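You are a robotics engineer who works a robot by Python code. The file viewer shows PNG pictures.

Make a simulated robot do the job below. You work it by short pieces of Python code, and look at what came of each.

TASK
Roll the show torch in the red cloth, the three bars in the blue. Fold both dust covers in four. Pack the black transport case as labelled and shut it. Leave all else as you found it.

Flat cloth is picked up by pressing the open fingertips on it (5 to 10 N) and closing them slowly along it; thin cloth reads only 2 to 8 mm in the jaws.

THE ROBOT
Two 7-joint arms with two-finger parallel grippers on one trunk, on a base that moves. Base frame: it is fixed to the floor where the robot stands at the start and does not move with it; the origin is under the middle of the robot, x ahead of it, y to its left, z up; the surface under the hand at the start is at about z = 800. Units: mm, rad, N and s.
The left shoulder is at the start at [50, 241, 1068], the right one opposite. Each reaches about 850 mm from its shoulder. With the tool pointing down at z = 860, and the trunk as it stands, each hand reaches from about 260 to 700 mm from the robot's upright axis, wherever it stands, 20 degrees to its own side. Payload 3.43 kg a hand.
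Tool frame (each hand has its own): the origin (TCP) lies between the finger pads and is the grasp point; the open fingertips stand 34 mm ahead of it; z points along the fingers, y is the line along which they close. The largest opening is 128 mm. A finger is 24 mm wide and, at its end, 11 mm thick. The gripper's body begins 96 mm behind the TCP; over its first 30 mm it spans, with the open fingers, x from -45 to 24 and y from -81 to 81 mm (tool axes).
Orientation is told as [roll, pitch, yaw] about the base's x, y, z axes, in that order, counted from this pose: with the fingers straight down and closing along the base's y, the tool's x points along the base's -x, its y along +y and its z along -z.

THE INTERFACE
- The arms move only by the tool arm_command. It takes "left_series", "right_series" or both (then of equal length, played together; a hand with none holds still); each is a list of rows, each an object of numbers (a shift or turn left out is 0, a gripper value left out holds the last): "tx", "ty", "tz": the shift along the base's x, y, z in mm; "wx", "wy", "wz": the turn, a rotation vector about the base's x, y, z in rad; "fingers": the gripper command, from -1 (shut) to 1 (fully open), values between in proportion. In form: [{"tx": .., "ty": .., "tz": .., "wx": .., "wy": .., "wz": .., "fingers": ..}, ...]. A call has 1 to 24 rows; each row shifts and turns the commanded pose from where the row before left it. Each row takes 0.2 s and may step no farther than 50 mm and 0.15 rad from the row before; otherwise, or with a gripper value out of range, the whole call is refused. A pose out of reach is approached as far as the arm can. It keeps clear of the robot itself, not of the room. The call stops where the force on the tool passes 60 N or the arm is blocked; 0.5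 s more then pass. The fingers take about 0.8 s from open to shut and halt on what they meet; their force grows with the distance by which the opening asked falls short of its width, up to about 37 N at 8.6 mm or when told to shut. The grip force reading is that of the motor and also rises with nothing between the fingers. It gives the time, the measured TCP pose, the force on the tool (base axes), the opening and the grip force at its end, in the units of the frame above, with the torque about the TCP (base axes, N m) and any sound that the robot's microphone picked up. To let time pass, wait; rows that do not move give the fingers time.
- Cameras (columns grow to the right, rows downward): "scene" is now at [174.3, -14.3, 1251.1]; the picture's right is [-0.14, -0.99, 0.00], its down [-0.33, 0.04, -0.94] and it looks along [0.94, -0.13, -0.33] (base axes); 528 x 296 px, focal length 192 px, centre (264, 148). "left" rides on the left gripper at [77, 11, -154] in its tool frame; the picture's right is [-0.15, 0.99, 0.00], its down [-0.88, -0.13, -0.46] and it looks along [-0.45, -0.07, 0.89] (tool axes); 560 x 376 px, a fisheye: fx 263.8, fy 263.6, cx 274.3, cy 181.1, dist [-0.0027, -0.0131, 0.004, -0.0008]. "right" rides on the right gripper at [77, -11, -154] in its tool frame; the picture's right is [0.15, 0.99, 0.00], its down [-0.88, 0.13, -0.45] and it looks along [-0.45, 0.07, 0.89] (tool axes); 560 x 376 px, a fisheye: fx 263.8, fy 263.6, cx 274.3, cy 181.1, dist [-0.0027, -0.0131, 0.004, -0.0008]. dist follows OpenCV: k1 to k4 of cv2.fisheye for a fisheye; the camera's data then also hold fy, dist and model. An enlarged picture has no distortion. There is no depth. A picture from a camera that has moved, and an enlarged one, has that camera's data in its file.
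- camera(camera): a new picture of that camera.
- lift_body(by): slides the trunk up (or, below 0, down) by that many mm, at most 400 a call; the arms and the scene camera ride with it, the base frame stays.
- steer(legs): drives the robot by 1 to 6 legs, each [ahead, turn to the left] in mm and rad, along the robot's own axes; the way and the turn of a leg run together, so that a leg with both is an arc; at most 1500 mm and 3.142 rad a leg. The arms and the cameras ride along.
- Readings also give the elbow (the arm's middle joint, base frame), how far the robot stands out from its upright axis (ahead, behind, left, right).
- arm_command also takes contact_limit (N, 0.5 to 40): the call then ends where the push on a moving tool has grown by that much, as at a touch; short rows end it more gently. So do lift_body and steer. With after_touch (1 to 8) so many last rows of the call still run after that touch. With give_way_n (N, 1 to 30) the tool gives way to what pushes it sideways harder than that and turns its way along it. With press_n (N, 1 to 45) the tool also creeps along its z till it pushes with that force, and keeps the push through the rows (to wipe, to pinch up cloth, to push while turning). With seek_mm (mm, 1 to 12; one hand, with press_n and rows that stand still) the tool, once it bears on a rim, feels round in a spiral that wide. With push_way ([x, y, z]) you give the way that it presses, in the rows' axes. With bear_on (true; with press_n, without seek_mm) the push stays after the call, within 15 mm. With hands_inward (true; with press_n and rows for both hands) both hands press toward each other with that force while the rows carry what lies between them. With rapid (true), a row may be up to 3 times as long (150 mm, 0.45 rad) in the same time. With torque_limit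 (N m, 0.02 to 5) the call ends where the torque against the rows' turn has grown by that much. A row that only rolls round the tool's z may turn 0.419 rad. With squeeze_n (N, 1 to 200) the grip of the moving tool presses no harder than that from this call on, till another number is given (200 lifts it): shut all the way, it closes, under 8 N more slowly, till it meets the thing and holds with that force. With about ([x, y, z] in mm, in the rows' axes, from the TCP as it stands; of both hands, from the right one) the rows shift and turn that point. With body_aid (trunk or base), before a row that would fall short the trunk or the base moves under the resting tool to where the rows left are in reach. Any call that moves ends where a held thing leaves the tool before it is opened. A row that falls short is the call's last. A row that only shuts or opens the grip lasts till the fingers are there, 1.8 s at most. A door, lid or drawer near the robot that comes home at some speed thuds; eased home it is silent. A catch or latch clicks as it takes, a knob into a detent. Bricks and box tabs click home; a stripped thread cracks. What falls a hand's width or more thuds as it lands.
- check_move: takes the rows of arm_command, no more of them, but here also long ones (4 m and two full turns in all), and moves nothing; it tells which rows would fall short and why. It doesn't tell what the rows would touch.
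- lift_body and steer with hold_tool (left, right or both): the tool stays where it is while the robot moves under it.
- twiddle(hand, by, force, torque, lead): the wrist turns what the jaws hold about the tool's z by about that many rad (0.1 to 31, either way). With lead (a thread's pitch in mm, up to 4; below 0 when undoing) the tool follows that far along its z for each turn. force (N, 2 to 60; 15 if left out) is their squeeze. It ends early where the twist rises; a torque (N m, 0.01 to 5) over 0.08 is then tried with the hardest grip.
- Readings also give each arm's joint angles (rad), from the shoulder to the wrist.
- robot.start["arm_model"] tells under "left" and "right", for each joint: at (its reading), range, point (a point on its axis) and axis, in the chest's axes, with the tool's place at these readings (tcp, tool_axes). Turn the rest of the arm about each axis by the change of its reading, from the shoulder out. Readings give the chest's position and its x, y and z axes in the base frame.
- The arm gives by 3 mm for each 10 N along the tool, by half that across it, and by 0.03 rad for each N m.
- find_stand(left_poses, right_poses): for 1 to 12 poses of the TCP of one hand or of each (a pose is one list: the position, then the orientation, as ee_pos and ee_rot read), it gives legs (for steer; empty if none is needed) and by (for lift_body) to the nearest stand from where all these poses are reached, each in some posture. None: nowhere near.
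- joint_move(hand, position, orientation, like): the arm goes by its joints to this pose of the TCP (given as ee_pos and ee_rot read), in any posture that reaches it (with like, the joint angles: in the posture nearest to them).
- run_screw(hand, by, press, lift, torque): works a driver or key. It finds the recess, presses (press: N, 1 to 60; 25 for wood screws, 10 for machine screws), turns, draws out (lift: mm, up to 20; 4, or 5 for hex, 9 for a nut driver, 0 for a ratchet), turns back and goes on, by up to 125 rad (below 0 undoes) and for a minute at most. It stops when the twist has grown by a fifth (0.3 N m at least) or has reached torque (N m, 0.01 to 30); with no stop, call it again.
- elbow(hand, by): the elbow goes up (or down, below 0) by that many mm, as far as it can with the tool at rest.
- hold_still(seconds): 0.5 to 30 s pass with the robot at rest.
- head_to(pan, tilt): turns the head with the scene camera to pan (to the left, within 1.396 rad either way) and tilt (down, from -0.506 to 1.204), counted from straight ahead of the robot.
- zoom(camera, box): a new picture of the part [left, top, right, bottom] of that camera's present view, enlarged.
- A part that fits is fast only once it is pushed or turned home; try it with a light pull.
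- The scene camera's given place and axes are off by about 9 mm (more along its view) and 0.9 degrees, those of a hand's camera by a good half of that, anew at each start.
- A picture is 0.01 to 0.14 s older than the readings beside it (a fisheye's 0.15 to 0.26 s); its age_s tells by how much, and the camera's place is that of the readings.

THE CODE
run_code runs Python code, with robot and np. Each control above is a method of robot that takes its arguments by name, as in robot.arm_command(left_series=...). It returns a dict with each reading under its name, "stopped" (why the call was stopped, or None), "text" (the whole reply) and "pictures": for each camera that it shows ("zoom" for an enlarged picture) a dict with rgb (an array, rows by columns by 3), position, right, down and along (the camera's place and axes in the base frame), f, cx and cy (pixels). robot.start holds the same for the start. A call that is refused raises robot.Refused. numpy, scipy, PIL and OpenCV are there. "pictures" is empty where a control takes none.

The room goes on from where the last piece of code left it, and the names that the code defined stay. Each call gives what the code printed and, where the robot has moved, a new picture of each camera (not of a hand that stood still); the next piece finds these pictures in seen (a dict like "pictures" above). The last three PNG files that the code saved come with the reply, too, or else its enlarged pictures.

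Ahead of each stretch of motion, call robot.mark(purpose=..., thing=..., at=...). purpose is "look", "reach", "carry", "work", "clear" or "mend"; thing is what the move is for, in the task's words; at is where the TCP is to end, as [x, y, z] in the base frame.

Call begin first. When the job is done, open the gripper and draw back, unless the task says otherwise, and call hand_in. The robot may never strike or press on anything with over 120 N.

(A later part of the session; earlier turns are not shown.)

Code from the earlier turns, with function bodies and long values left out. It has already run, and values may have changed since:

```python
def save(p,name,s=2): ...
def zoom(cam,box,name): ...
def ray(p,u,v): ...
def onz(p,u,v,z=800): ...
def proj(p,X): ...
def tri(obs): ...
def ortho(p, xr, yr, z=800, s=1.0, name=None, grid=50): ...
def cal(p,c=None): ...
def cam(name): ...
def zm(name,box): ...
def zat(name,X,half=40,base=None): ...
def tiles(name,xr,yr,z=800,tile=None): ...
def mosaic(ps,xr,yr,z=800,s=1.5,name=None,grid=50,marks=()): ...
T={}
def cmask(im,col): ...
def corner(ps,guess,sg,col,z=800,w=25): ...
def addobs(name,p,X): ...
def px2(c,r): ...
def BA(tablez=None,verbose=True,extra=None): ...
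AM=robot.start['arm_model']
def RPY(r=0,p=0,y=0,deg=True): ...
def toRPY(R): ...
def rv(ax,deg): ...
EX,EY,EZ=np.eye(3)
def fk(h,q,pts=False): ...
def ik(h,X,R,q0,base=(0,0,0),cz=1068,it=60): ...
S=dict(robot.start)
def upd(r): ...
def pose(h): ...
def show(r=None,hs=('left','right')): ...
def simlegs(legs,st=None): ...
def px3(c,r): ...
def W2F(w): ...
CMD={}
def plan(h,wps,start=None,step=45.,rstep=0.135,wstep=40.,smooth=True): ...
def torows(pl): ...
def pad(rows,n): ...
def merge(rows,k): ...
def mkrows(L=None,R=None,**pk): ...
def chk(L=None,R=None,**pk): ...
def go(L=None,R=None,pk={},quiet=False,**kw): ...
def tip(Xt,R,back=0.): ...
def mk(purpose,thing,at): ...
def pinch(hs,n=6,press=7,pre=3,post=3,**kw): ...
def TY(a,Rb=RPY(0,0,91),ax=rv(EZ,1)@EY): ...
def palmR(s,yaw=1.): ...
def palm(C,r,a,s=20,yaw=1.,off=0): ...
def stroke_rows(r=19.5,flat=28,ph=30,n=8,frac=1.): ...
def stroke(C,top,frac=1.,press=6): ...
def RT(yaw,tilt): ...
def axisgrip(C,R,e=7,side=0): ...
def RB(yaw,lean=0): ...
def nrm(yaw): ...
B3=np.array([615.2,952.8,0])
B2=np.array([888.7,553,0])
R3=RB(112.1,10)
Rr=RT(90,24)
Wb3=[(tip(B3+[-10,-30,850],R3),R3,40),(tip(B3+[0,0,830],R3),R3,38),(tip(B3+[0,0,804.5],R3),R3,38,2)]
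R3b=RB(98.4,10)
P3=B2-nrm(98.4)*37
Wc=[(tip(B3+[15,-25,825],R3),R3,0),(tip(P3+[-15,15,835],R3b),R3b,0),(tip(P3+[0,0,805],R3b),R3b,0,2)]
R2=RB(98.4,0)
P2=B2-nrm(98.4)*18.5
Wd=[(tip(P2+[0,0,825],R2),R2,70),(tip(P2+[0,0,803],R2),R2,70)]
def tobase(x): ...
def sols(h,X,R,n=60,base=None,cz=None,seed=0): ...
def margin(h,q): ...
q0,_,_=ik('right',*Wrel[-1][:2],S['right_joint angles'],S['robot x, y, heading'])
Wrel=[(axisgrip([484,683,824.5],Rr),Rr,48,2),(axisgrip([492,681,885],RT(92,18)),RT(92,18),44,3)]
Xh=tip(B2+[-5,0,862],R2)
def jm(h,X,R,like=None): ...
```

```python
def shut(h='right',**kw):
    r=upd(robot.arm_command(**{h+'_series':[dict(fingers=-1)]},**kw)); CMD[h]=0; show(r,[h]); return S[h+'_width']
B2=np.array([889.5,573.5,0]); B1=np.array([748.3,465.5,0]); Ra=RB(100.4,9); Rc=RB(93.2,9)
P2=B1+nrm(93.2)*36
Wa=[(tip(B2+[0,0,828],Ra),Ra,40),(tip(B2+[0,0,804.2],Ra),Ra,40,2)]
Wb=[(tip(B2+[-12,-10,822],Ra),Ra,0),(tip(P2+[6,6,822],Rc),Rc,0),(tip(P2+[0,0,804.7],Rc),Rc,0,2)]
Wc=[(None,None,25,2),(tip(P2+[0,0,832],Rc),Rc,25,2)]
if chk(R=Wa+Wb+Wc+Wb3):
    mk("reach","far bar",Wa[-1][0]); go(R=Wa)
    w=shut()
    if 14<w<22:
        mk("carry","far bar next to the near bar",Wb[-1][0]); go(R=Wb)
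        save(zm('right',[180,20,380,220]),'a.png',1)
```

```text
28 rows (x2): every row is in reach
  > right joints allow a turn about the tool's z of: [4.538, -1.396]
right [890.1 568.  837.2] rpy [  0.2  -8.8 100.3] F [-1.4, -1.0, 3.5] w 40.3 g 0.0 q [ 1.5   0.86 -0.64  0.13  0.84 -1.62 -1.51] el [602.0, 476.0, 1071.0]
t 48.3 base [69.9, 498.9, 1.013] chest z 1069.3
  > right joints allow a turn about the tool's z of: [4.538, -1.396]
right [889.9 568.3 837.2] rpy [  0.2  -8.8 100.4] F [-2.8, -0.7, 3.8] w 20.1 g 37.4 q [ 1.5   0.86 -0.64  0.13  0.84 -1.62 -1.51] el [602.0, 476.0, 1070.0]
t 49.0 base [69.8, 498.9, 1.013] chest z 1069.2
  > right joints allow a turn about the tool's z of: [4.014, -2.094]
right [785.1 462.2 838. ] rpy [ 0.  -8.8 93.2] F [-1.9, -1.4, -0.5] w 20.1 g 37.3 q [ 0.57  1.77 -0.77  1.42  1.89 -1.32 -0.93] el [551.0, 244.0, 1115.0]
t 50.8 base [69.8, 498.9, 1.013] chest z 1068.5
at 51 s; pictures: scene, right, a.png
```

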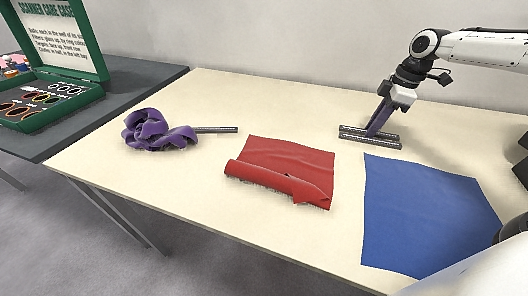

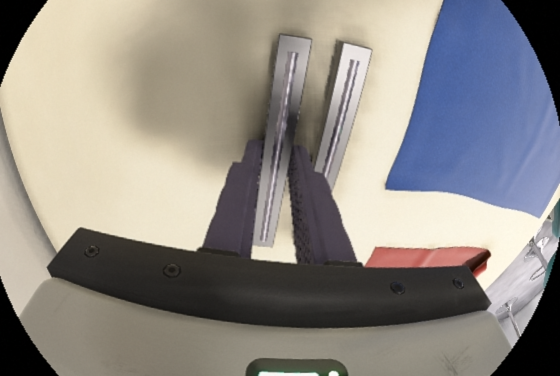

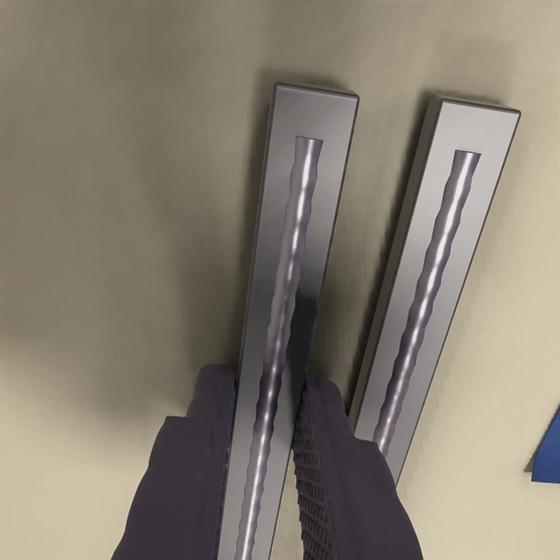

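```python
CMD['right']=20
Wc=[(None,None,26,2),(tip(P2+[0,0,835],Rc),Rc,26,1)]
Wb3=[(tip([700,700,880],RB(103,10)),RB(103,10),40),(tip(B3+[4,-12,842],R3),R3,40),(tip(B3+[0,0,804.2],R3),R3,40,2)]
Re=RB(93.2,10); P3=B1+nrm(93.2)*72
Wd=[(tip(B3+[17,-30,809],R3),R3,0,2),(tip([700,800,845],RB(106,10)),RB(106,10),0),(tip(P3+[0,12,832],Re),Re,0),(tip(P3+[0,0,804.7],Re),Re,0,2)]
if chk(R=Wc+Wb3) :
    mk("clear","far bar",Wc[-1][0]); go(R=Wc,quiet=True)
    mk("reach","bar by the heap",Wb3[-1][0]); go(R=Wb3)
    w=shut()
    if 14<w<23 and chk(R=Wd):
        mk("carry","third bar next to the other two",Wd[-1][0]); go(R=Wd)
    save(zm('right',[180,20,380,220]),'a.png',1)
```

```text
17 rows (x1): every row is in reach
  > right joints allow a turn about the tool's z of: [3.84, -2.269]
right [616.4 947.1 837. ] rpy [-1.000e-01 -9.600e+00  1.119e+02] F [-1.0, -0.2, 1.6] w 40.3 g 0.1 q [ 1.41  0.28 -0.96  0.58  1.12 -1.61 -0.72] el [514.0, 636.0, 1032.0]
t 55.1 base [69.8, 498.9, 1.013] chest z 1068.7
  > right joints allow a turn about the tool's z of: [3.84, -2.269]
right [616.4 947.1 837.1] rpy [-1.000e-01 -9.600e+00  1.119e+02] F [-0.1, 0.0, 1.7] w 20.1 g 36.7 q [ 1.41  0.28 -0.96  0.58  1.12 -1.61 -0.72] el [514.0, 636.0, 1031.0]
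t 55.8 base [69.8, 498.9, 1.013] chest z 1068.7
16 rows (x1): every row is in reach
  > right joints allow a turn about the tool's z of: [4.014, -1.92]
right [821.2 463.4 838.1] rpy [  0.  -10.1  93.2] F [-1.3, 0.0, -0.4] w 20.1 g 37.4 q [ 0.79  1.61 -0.82  1.2   1.75 -1.46 -1.02] el [568.0, 264.0, 1076.0]
t 59.6 base [69.8, 498.9, 1.013] chest z 1068.8
at 60 s; pictures: scene, right, a.png
```

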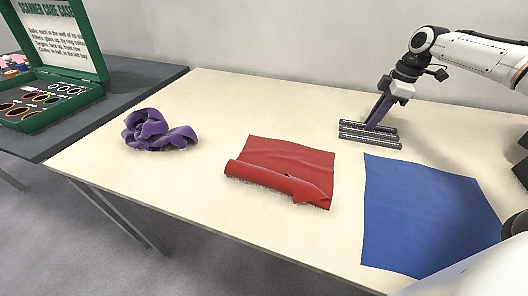

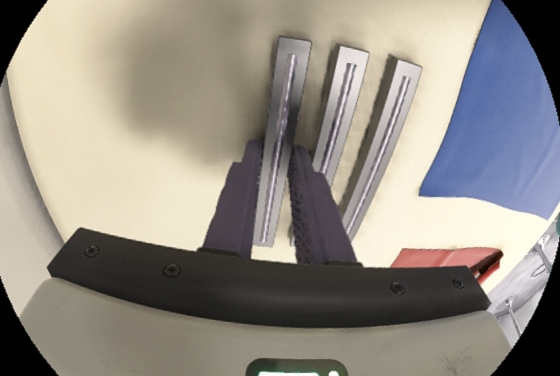

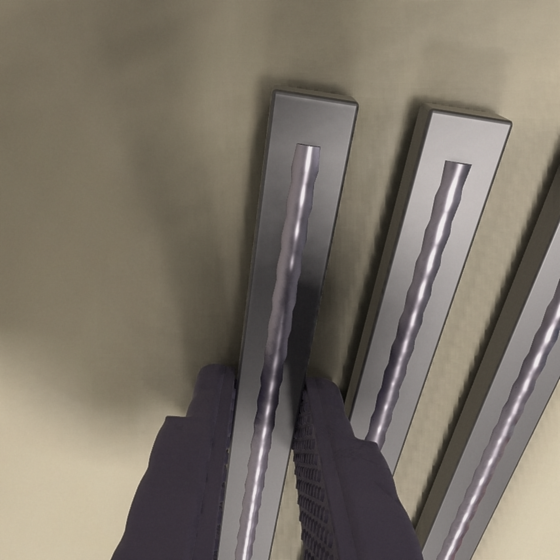

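```python
CMD['right']=20
Rf=RB(93.2,0); P2=B1+nrm(93.2)*36
Wa=[(None,None,26,2),(tip(P3+[0,0,826],Re),Re,26,1)]
Wb=[(tip(P2+[6,0,830],Rf),Rf,108,3),(tip(P2+[0,0,803],Rf),Rf,108,2)]
Rg=RB(91,0); PB=np.array([503,344,0.])
Wd=[(tip(P2+[-8,-3,826],Rf),Rf,0,2),(tip(PB+[25,8,830],Rg),Rg,0),(tip(PB+[0,0,805],Rg),Rg,0,2)]
if chk(R=Wa+Wb+Wd):
    mk("clear","third bar",Wa[-1][0]); go(R=Wa,quiet=True)
    mk("reach","the three bars",Wb[-1][0]); go(R=Wb)
    r=upd(robot.arm_command(right_series=[dict(fingers=W2F(w)) for w in (92,80,68,56,44)]+[dict(fingers=-1)])); CMD['right']=0; show(r,['right'])
    save(zm('right',[180,20,380,220]),'a.png',1)
```

```text
20 rows (x1): right hand would fall short: row 20 (row 20: joint 2, 4 at its end (1 is at the shoulder); short by 11.0 mm and 0.0 rad; the last pose is in reach with the trunk moved by -50.0 mm; with body_aid the robot looks for a place from which the rows are in reach)
at 60 s; pictures: scene
```

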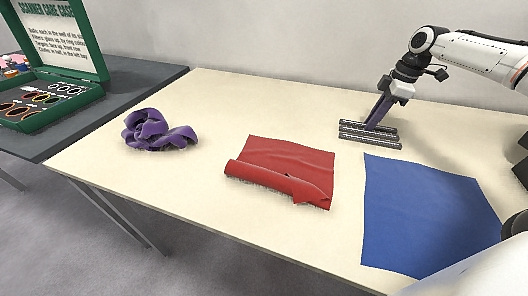

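```python
if chk(R=Wa+Wb):
    mk("clear","third bar",Wa[-1][0]); go(R=Wa,quiet=True)
    mk("reach","the three bars",Wb[-1][0]); go(R=Wb)
    r=upd(robot.arm_command(right_series=[dict(fingers=W2F(w)) for w in (92,80,68,56,44)]+[dict(fingers=-1)])); CMD['right']=0; show(r,['right'])
    save(zm('right',[180,20,380,220]),'a.png',1)
```

```text
8 rows (x1): every row is in reach
  > right joints allow a turn about the tool's z of: [3.665, -2.094]
right [784.2 467.6 837. ] rpy [ 0.3 -0.2 93.2] F [0.4, -1.7, 2.3] w 107.5 g 0.0 q [ 0.77  1.62 -0.8   1.41  1.62 -1.55 -0.81] el [566.0, 262.0, 1079.0]
t 62.3 base [69.8, 498.9, 1.013] chest z 1068.8
  > right joints allow a turn about the tool's z of: [3.665, -2.094]
right [784.3 467.5 837. ] rpy [ 0.4 -0.2 93. ] F [0.8, 0.1, 2.5] w 61.2 g 36.2 q [ 0.77  1.62 -0.8   1.4   1.62 -1.55 -0.8 ] el [566.0, 262.0, 1079.0]
t 78.7 base [69.8, 498.9, 1.013] chest z 1068.8
at 79 s; pictures: scene, right, a.png
```

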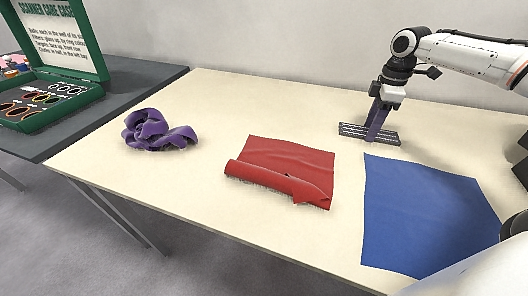

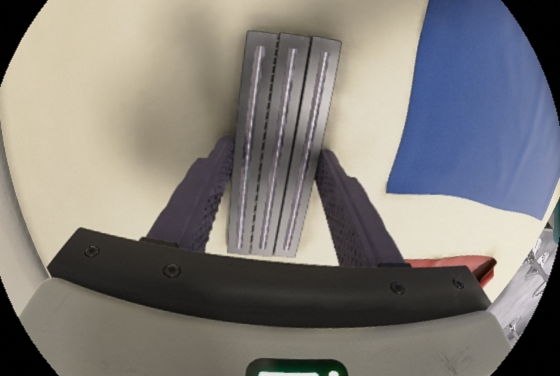

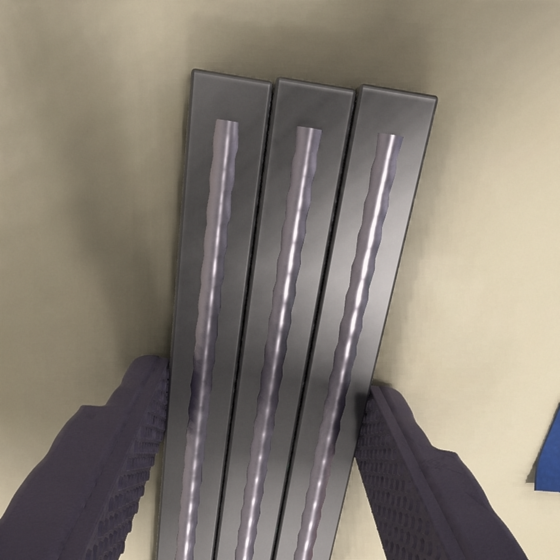

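```python
mk("carry","the three bars onto the blue cloth",tip(PB+[0,0,805],Rg))
go(R=[(tip(P2+[-10,-4,822],Rf),Rf,0,2)])
if S['right_width']>57:
    r=upd(robot.steer(legs=[[42,-0.66]],hold_tool='right')); show(r)
    Wd=[(tip(PB+[25,8,828],Rg),Rg,0),(tip(PB+[0,0,805],Rg),Rg,0,2)]
    chk(R=Wd)
    save(zm('right',[180,20,380,220]),'a.png',1)
```

```text
> right joints allow a turn about the tool's z of: [3.665, -2.094]
right [774.1 463.2 851.3] rpy [-0.1  0.2 93.5] F [-0.9, -0.3, -9.4] w 61.2 g 35.6 q [ 0.77  1.67 -0.8   1.48  1.64 -1.56 -0.78] el [559.0, 252.0, 1091.0]
t 80.0 base [69.8, 498.9, 1.013] chest z 1068.7
left [ 400.7  743.7 1252. ] rpy [ 0.1  0.  20.6] F [-0.2, -0.2, -0.1] w 128.1 g 0.0 q [ 2.71  0.23 -1.97  1.09  2.6  -2.01  0.88] el [165.0, 865.0, 1344.0]
right [773.8 464.3 851.4] rpy [-0.1  0.2 93.3] F [0.1, -0.2, -7.6] w 61.2 g 36.0 q [ 1.34  0.48 -0.94  0.92  1.07 -1.84 -0.96] el [534.0, 297.0, 1016.0]
t 86.4 base [96.8, 527.4, 0.356] chest z 1068.6
9 rows (x1): every row is in reach
at 87 s; pictures: scene, right, left, a.png
```

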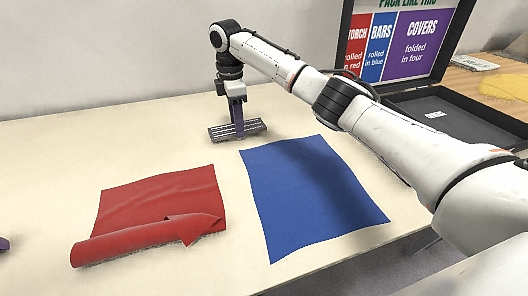

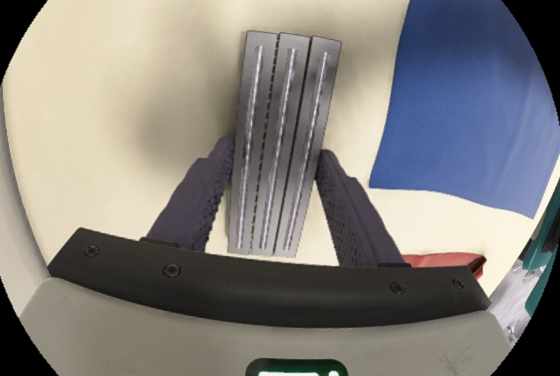

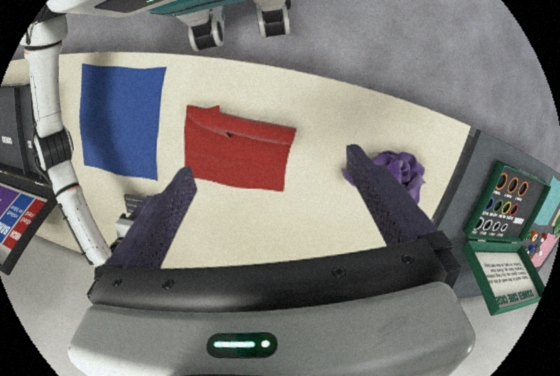

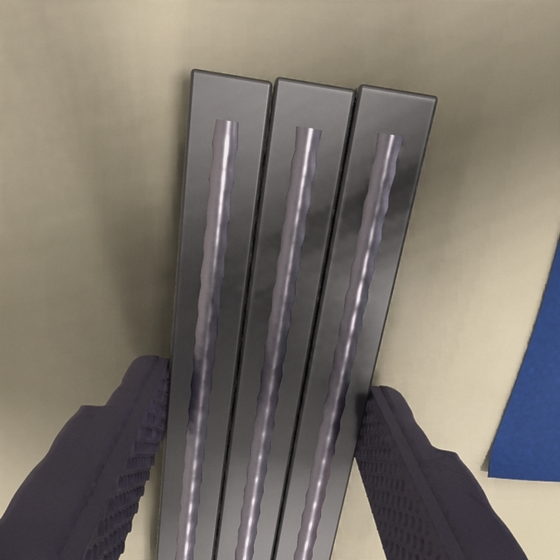

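```python
PB=np.array([507,344,0.])
Wd=[(tip(PB+[25,8,826],Rg),Rg,0),(tip(PB+[0,0,804.5],Rg),Rg,0,3)]
mk("carry","the three bars onto the blue cloth",Wd[-1][0])
go(R=Wd)
T['u']=tiles('scene',(400,720),(520,850),z=801); mosaic(T['u'],(400,720),(520,850),z=801,s=3,name='b.png',grid=20)
```

```text
> right joints allow a turn about the tool's z of: [3.316, -2.618]
right [507.1 344.4 838.4] rpy [-0.2 -0.3 91.2] F [1.2, 0.3, -0.9] w 61.2 g 36.1 q [ 1.13  1.38 -1.07  2.33  1.55 -1.67 -0.31] el [403.0, 63.0, 1044.0]
t 89.2 base [96.9, 527.4, 0.356] chest z 1068.6
at 90 s; pictures: scene, right, b.png
```

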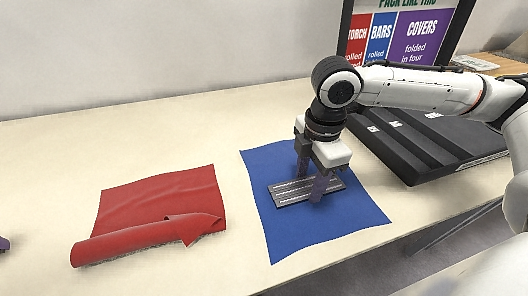

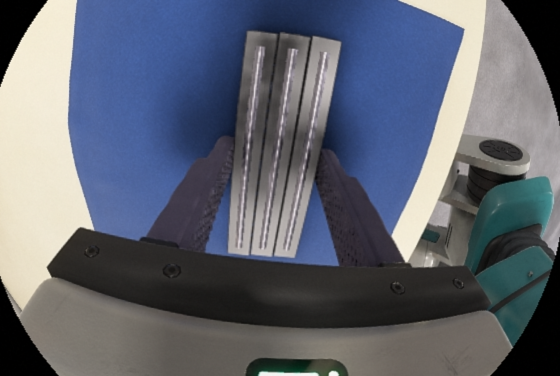

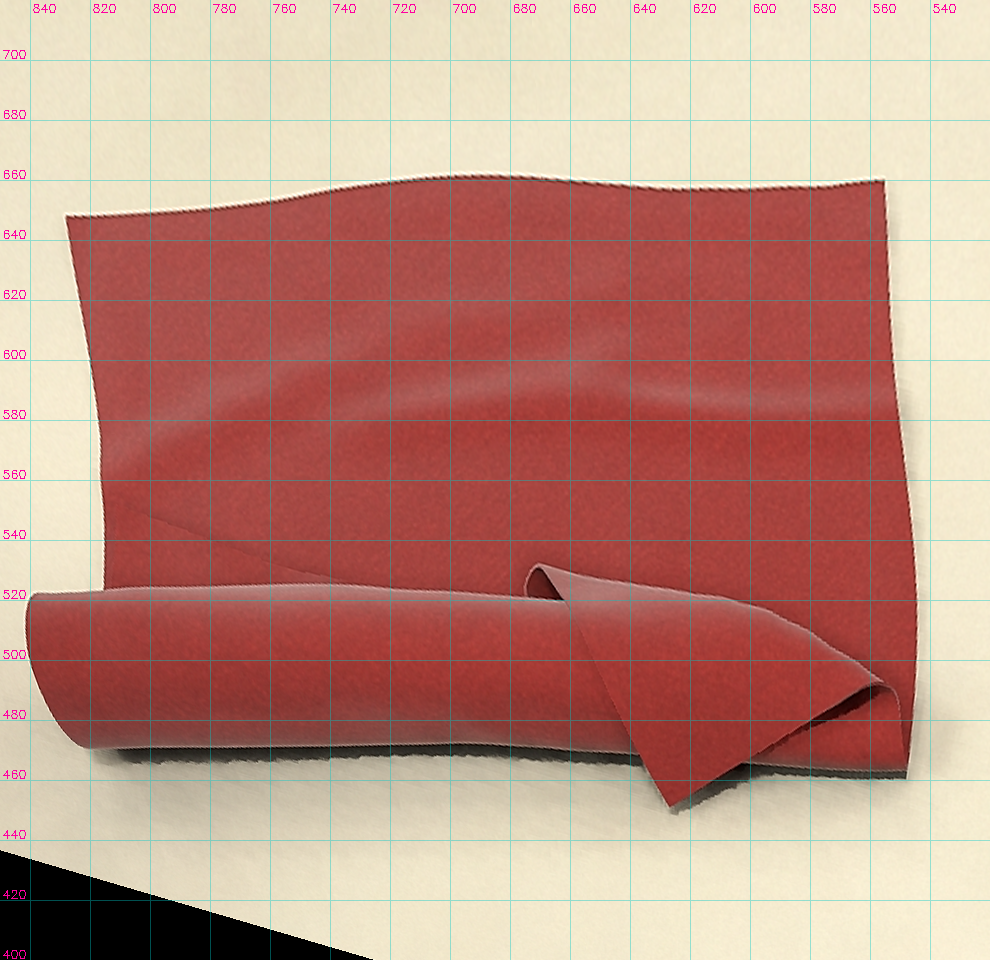

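```python
CMD['right']=61
RL=RPY(0,0,-89); RR=RPY(0,0,91)
Wr0=[(None,None,72,2),([507,345,866],None,72,1)]
eL=np.array([649.5-23,791,0]); eR=np.array([657.5-23,591,0])
WR=Wr0+[(tip(eR+[-15,-25,850],RR),RR,30,8),(tip(eR+[0,0,815],RR),RR,30,4)]
WL=[(tip(eL+[-25,0,900],RL),RPY(0,0,-75),40,12),(tip(eL+[0,0,815],RL),RL,30,3)]
def arcW(R,y,pts): 
    return [(tip([x,y,z],rv(EY,a)@R),rv(EY,a)@R,0,2) for x,z,a in pts]
AL=arcW(RL,791,[(606,825,-3),(585,858,-8),(542,888,-13),(490,892,-17),(450,866,-20),(434,832,-20),(433,812,-20)])
AR=arcW(RR,591,[(613,825,-3),(590,860,-8),(544,892,-13),(488,896,-17),(444,868,-20),(426,832,-20),(425,812,-20)])
ok=chk(L=WL,R=WR); chk(L=WL+AL,R=WR+AR)
if ok:
    mk("reach","far edge of the red cloth",WR[-1][0]); go(L=WL,R=WR)
    for h,e in (('left',eL),('right',eR)):
        mosaic(tiles(h,(e[0]-60,e[0]+60),(e[1]-70,e[1]+70),z=801,tile=(110,110)),(e[0]-60,e[0]+60),(e[1]-70,e[1]+70),z=801,s=4,name=h+'.png',grid=10)
```

```text
16 rows (x1): every row is in reach
30 rows (x2): every row is in reach
  > left joints allow a turn about the tool's z of: [1.745, -4.363]
  > right joints allow a turn about the tool's z of: [3.316, -2.618]
left [626.3 791.3 849.2] rpy [  0.    0.1 -89.1] F [-0.6, 0.1, 0.6] w 29.6 g 0.0 q [ 1.77  0.08 -1.96  0.88  1.96 -1.42 -1.18] el [342.0, 882.0, 1122.0]
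right [633.7 590.9 849.8] rpy [ 0.2  0.4 90.8] F [-0.8, -1.3, 2.0] w 30.0 g 0.1 q [ 1.46  0.44 -1.34  1.41  1.44 -1.74 -0.28] el [537.0, 312.0, 1040.0]
t 96.4 base [96.8, 527.4, 0.356] chest z 1068.5
at 96 s; pictures: scene, right, left, left.png, right.png
```

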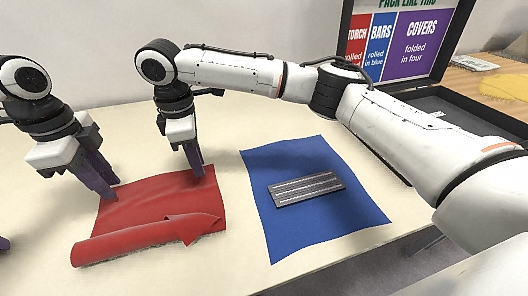

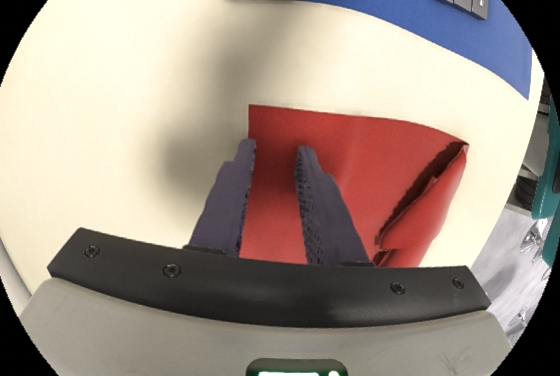

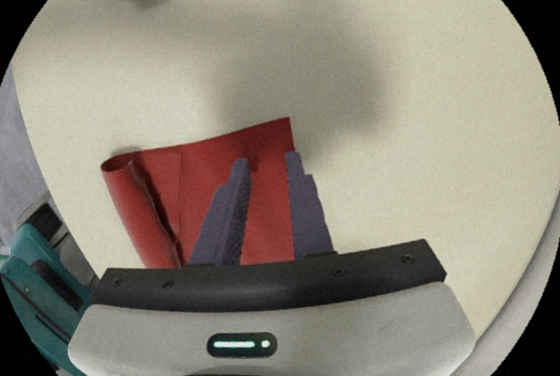

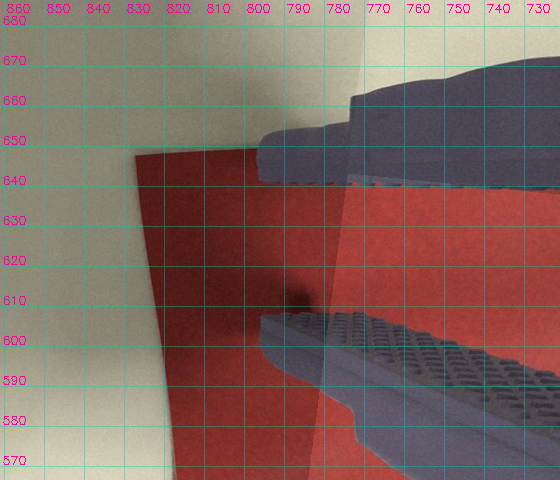

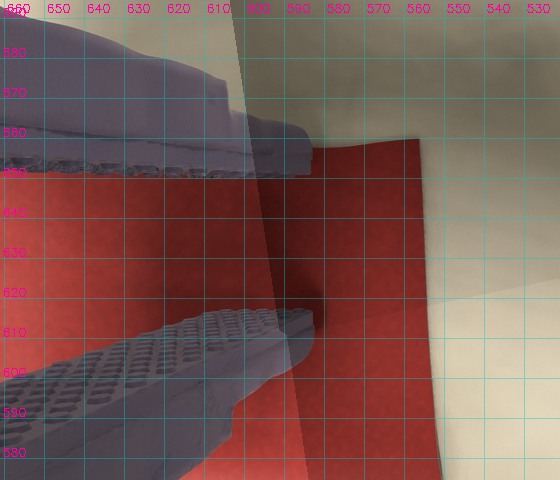

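```python
def pinch(hs,n=5,press=7,pre=2,post=1,lag=2,**kw):
    rs={}
    for h,d in hs.items():
        w0=CMD[h]; rows=[dict(fingers=W2F(w0))]*pre; d=np.array(list(d)+[0.]*(3-len(d)),float)
        for i in range(1,n+lag+1):
            k=(1./n if i>lag else 0.02)
            rows.append(dict(tx=float(d[0]*k),ty=float(d[1]*k),tz=float(d[2]*k),fingers=W2F(w0*max(0,1-i/n))))
        rows+=[dict(fingers=-1)]*post; rs[h+'_series']=rows; CMD[h]=0
    r=upd(robot.arm_command(**rs,press_n=press,**kw)); show(r,tuple(hs)); return r
mk("work","pinch the far edge of the red cloth",[620,591,836])
go(L=[(tip(eL+[0,0,803.5],RL),RL,30,2)],R=[(tip(eR+[0,0,803.5],RR),RR,30,2)],quiet=True)
pinch({'left':(-13,0),'right':(-13,0)})
save(zm('right',[190,70,370,250]),'a.png',1); save(zm('left',[190,70,370,250]),'b.png',1)
```

```text
> left joints allow a turn about the tool's z of: [1.92, -4.189]
  > right joints allow a turn about the tool's z of: [3.316, -2.618]
left [613.6 790.4 835.2] rpy [  0.2  -0.1 -89. ] F [2.8, -1.4, 6.4] w 1.9 g 33.7 q [ 1.76  0.13 -1.96  0.99  1.94 -1.38 -1.12] el [337.0, 897.0, 1120.0]
right [621.6 590.6 836.3] rpy [-0.7 -0.3 91. ] F [3.6, 2.0, 7.8] w 1.9 g 31.7 q [ 1.42  0.47 -1.34  1.49  1.41 -1.71 -0.24] el [536.0, 304.0, 1031.0]
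t 99.9 base [96.8, 527.4, 0.356] chest z 1068.5
at 100 s; pictures: scene, right, left, a.png, b.png
```

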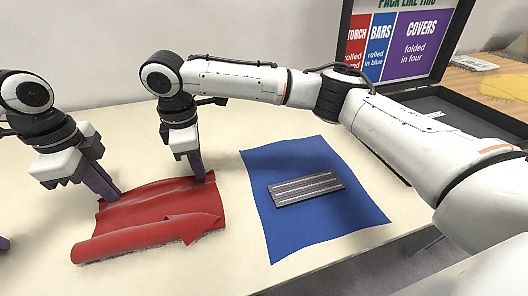

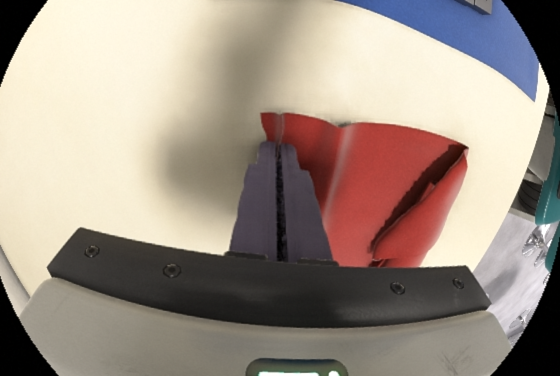

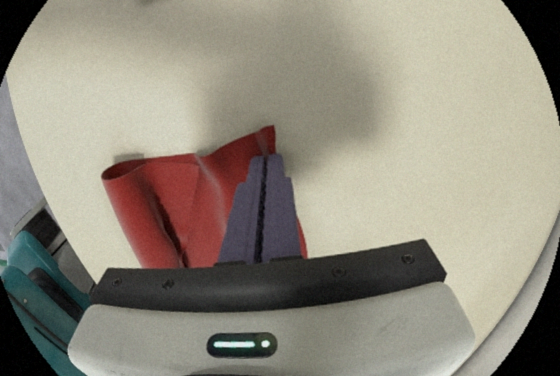

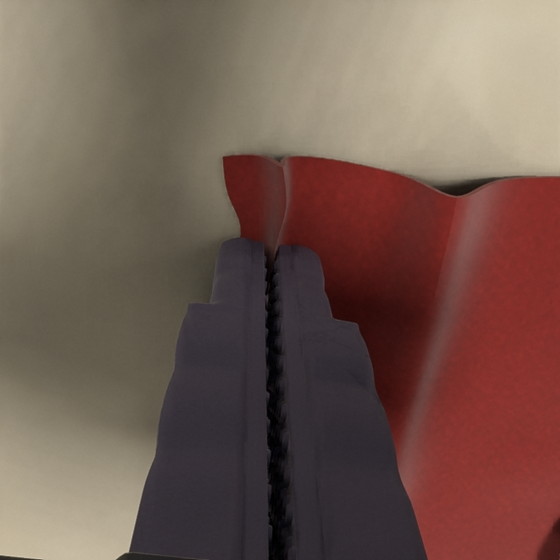

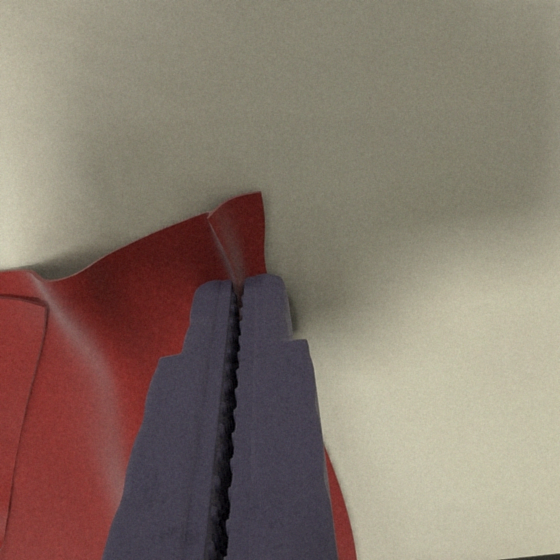

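```python
AL=arcW(RL,791,[(608,825,-3),(587,860,-8),(542,893,-13),(486,897,-16),(443,868,-18),(426,832,-18),(424,812,-18)])
AR=arcW(RR,591,[(616,825,-3),(593,862,-8),(544,898,-13),(483,902,-16),(437,870,-18),(418,832,-18),(416,812,-18)])
if chk(L=AL,R=AR):
    mk("work","wind the red cloth's tail over the torch",AR[-1][0]); go(L=AL,R=AR)
    save(zm('right',[190,40,400,250]),'a.png',1); save(zm('left',[150,40,360,250]),'b.png',1)
```

```text
14 rows (x1): every row is in reach
  > left joints allow a turn about the tool's z of: [2.618, -3.316]
  > right joints allow a turn about the tool's z of: [2.269, -3.665]
left [412.5 791.2 839.5] rpy [ 17.4  -0.2 -88.9] F [0.0, -0.9, 1.8] w 1.9 g 33.7 q [ 2.05  0.74 -2.1   2.31  1.41 -1.08 -0.33] el [194.0, 1030.0, 1171.0]
right [404.9 591.2 840.6] rpy [-17.4   0.7  90.8] F [-1.4, -1.3, 0.6] w 1.9 g 30.8 q [ 1.71  0.26 -1.68  2.27  1.42 -1.65  0.78] el [532.0, 370.0, 1107.0]
t 103.3 base [96.8, 527.4, 0.356] chest z 1068.5
at 104 s; pictures: scene, right, left, a.png, b.png
```

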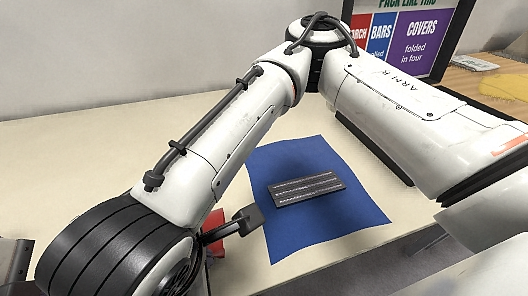

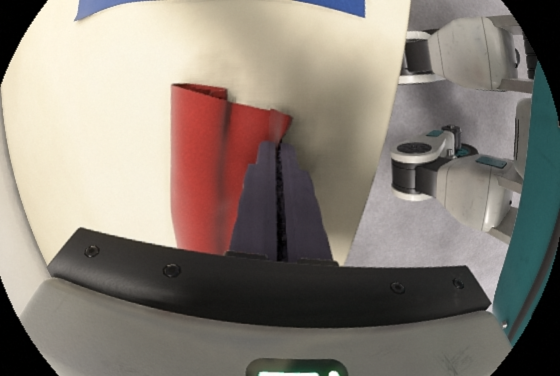

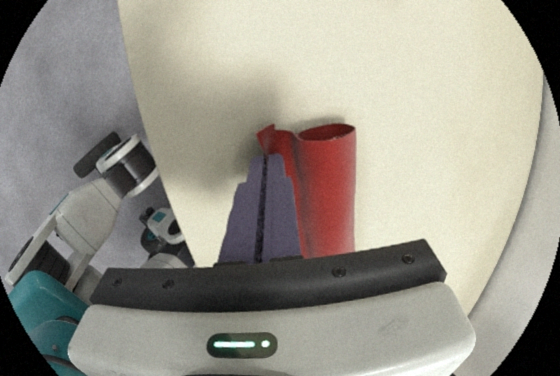

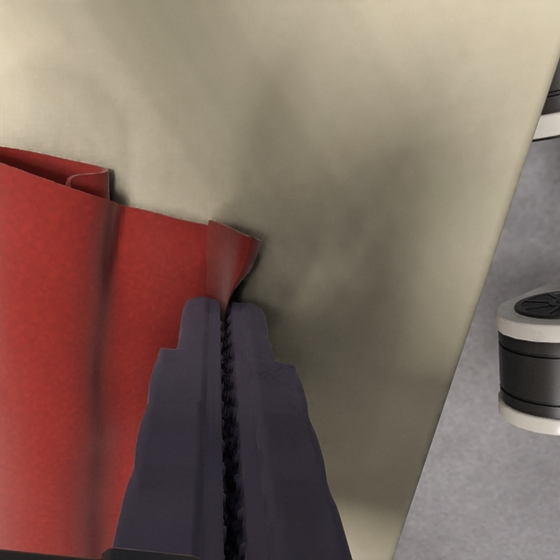

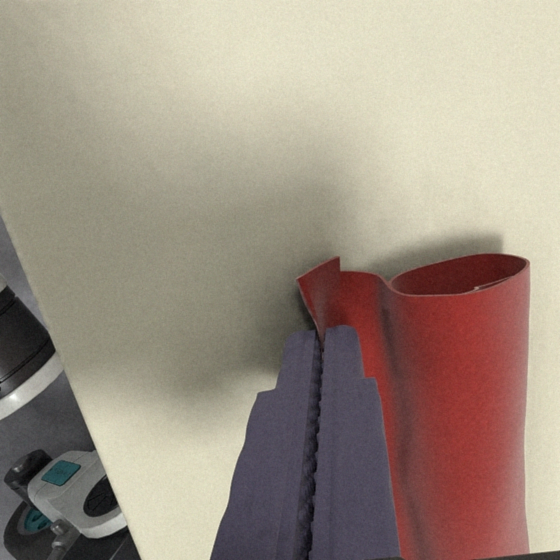

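```python
for h,yr in (('left',(680,860)),('right',(520,700))):
    mosaic(tiles(h,(380,560),yr,z=818,tile=(110,110)),(380,560),yr,z=818,s=3.5,name=h+'.png',grid=10)
```

```text
at 104 s; pictures: left.png, right.png
```

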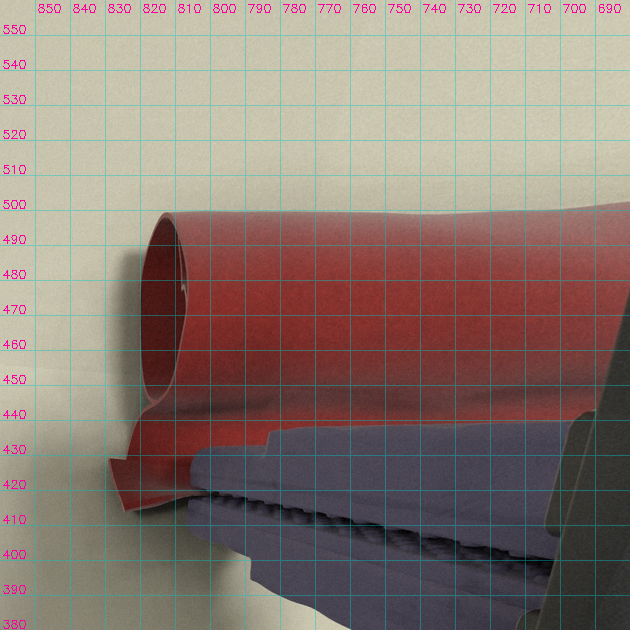

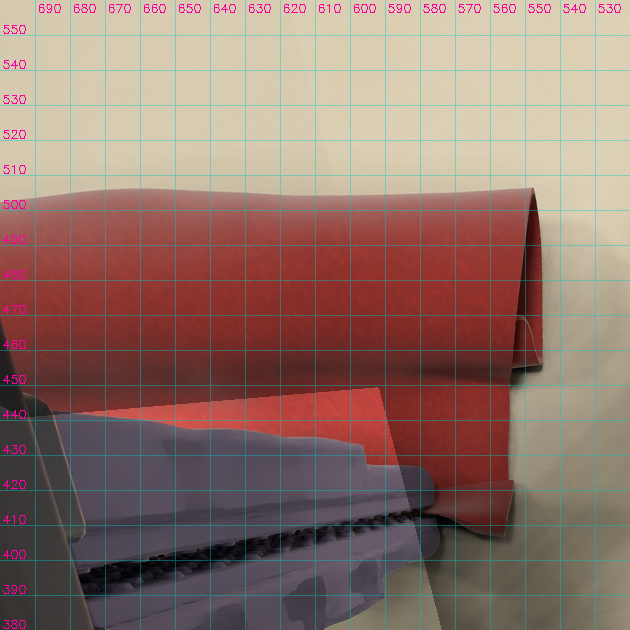

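```python
RLt=rv(EY,-18)@RL; RRt=rv(EY,-18)@RR
mk("clear","red cloth's tail",tip([405,591,850],RRt))
go(L=[(tip([420,791,811],RLt),RLt,26,2),(tip([408,795,850],RLt),RLt,30,2)],R=[(tip([412,591,811],RRt),RRt,26,2),(tip([402,591,850],RRt),RRt,30,2)],quiet=True)
C=np.array([477,683,822.]); R1=RT(91,-16)
mk("reach","red roll",axisgrip(C,R1))
WL=[([440,860,940],RL,36,4)]; WR=[(axisgrip(C+[-6,-15,0],R1,e=-40),R1,60,3),(axisgrip(C,R1,e=-30),R1,60,1)]
if chk(L=WL,R=WR): go(L=WL,R=WR)
mosaic(tiles('right',(380,560),(540,820),z=822,tile=(110,110)),(380,560),(540,820),z=822,s=3.5,name='a.png',grid=10)
mosaic(tiles('left',(380,560),(540,840),z=822,tile=(110,110)),(380,560),(540,840),z=822,s=3.5,name='b.png',grid=10)
```

```text
4 rows (x1): every row is in reach
  > left joints allow a turn about the tool's z of: [2.094, -4.189]
  > right joints allow a turn about the tool's z of: [2.618, -3.491]
left [440.5 859.2 939.6] rpy [ -0.2   0.1 -88.7] F [-1.2, 0.4, 0.0] w 36.9 g 0.0 q [ 2.16  0.71 -1.99  1.81  2.   -1.47 -0.92] el [188.0, 1019.0, 1200.0]
right [460.  682.5 882.7] rpy [-16.1   0.2  91.1] F [-1.5, -0.8, 1.5] w 60.4 g 0.1 q [ 1.75  0.12 -1.6   1.84  1.49 -1.65  0.48] el [519.9, 409.0, 1123.0]
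t 106.8 base [96.8, 527.4, 0.356] chest z 1068.2
at 107 s; pictures: scene, right, left, a.png, b.png
```

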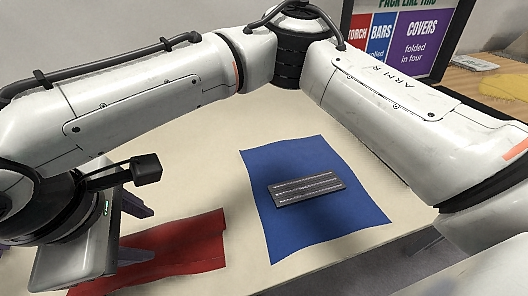

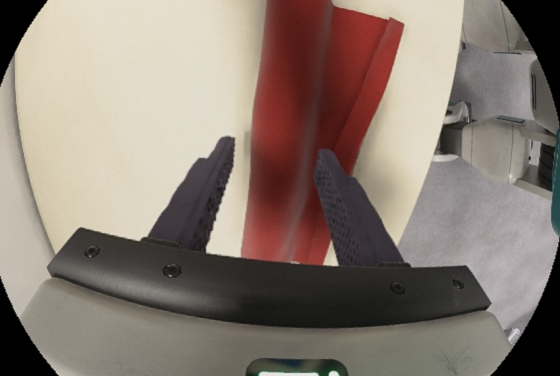

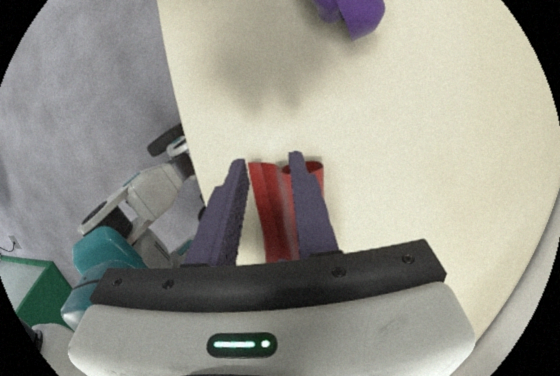

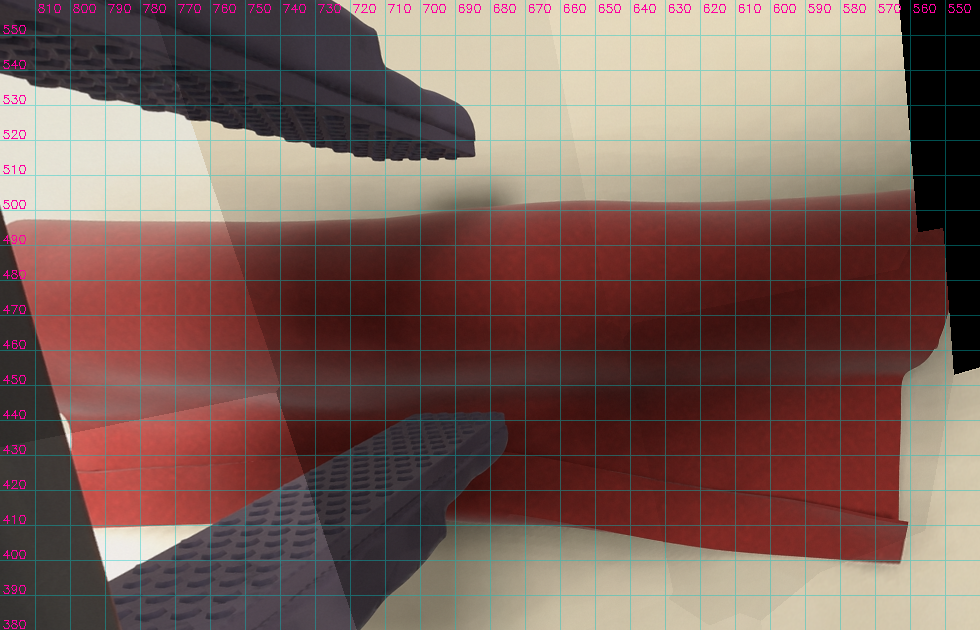

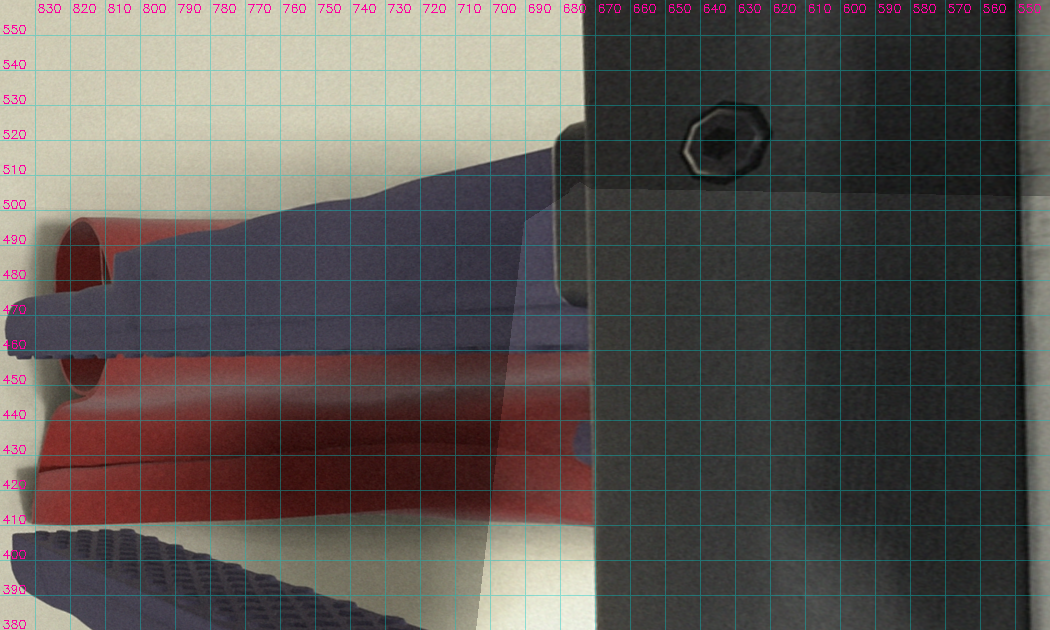

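```python
C=np.array([476,683,821.5]); R1=RT(92,-16)
mk("reach","red roll",axisgrip(C,R1))
go(R=[(axisgrip(C,R1),R1,58,3)])
r=upd(robot.arm_command(right_series=[dict(fingers=-1,tz=0.3)]+[dict(fingers=-1,tz=0.05)]*4)); CMD['right']=0; show(r,['right'])
Ra=RT(100,10); Rb_=RT(140,20); Rc=RT(181,24)
W1=[(axisgrip([470,678,860],RT(92,0)),RT(92,0),0,2),(axisgrip([500,600,900],RT(112,15)),RT(112,15),0)]
W2=[(axisgrip([560,300,900],RT(165,22)),RT(165,22),0),(axisgrip([570,208,885],Rc),Rc,0)]
W3=[(axisgrip([570,178,850],Rc),Rc,0,3),(axisgrip([570,150,823],Rc),Rc,0,3)]
if S['right_width']>30 and chk(R=W1+W2+W3):
    mk("carry","red roll, to be laid on its tail beside the case",W3[-1][0]); go(R=W1+W2)
    save(zat('scene',[570,210,860],half=50),'b.png',2); save(zm('right',[150,0,400,250]),'a.png',1)
```

```text
> right joints allow a turn about the tool's z of: [2.618, -3.491]
right [468.4 682.8 847.4] rpy [-15.8  -0.4  92. ] F [-1.2, 0.5, 2.7] w 57.4 g 0.1 q [ 1.69  0.14 -1.66  1.84  1.41 -1.58  0.46] el [524.0, 405.0, 1103.0]
t 108.0 base [96.8, 527.4, 0.356] chest z 1068.3
  > right joints allow a turn about the tool's z of: [2.618, -3.316]
right [468.5 682.6 848.4] rpy [-15.7  -0.2  92. ] F [0.5, 0.0, 1.9] w 38.4 g 36.8 q [ 1.69  0.14 -1.66  1.84  1.42 -1.59  0.45] el [524.0, 405.0, 1103.0]
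t 110.3 base [96.8, 527.4, 0.356] chest z 1068.2
23 rows (x1): every row is in reach
  > right joints allow a turn about the tool's z of: [5.061, -0.698]
right [569.5 218.8 909.8] rpy [ 2.360e+01  1.000e-01 -1.791e+02] F [-1.6, -0.5, -3.1] w 36.9 g 30.9 q [ 2.2   1.36 -2.06  2.08  1.51 -1.97 -2.16] el [401.0, 64.0, 1109.0]
t 114.1 base [96.8, 527.4, 0.356] chest z 1068.4
at 115 s; pictures: scene, right, b.png, a.png
```

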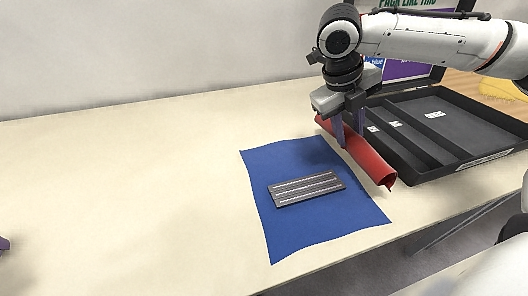

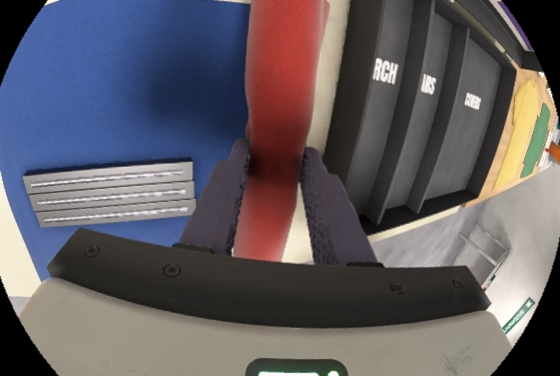

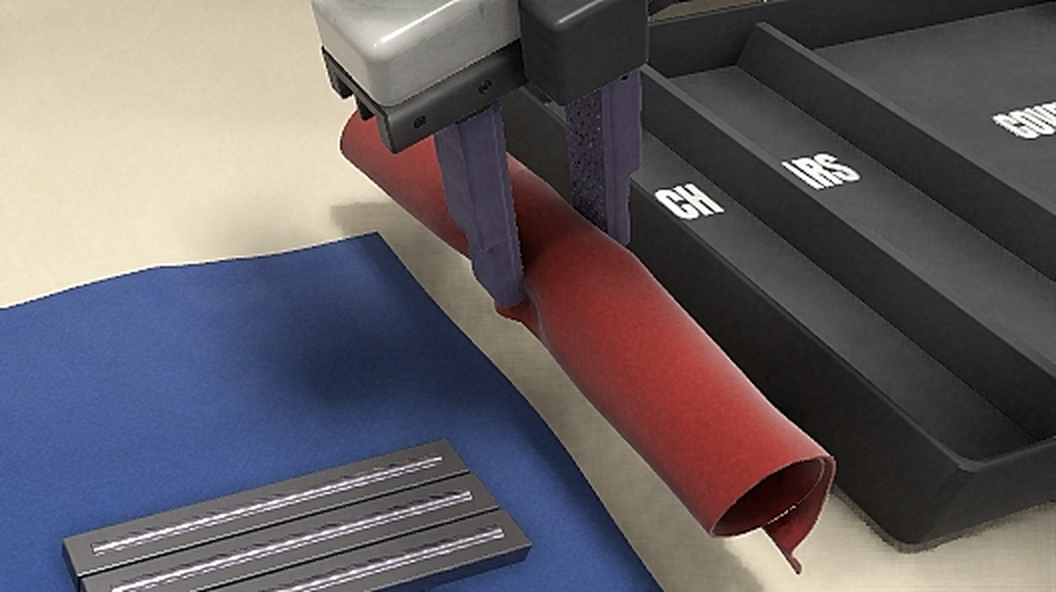

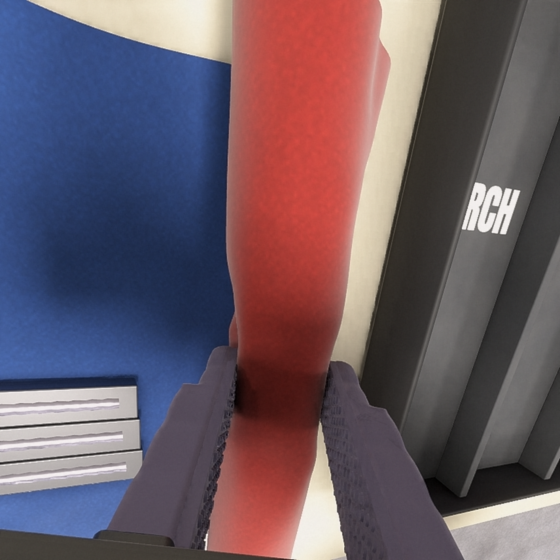

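```python
W3=[(axisgrip([570,186,850],Rc),Rc,0,3),(axisgrip([570,165,829],Rc),Rc,0,2),(axisgrip([570,154,823],Rc),Rc,0,2)]
mk("carry","red roll, laid on its tail beside the case",W3[-1][0]); go(R=W3)
save(zat('scene',[570,160,830],half=40),'b.png',2); save(zm('right',[150,0,400,250]),'a.png',1)
```

```text
> right joints allow a turn about the tool's z of: [5.236, -0.698]
right [569.7 165.9 849.9] rpy [ 2.410e+01 -1.000e-01 -1.789e+02] F [-1.3, 0.6, 2.2] w 36.9 g 30.4 q [ 2.09  1.53 -2.12  2.07  1.3  -1.86 -2.3 ] el [366.0, 40.0, 1074.0]
t 116.7 base [96.8, 527.4, 0.356] chest z 1068.5
at 117 s; pictures: scene, right, b.png, a.png
```

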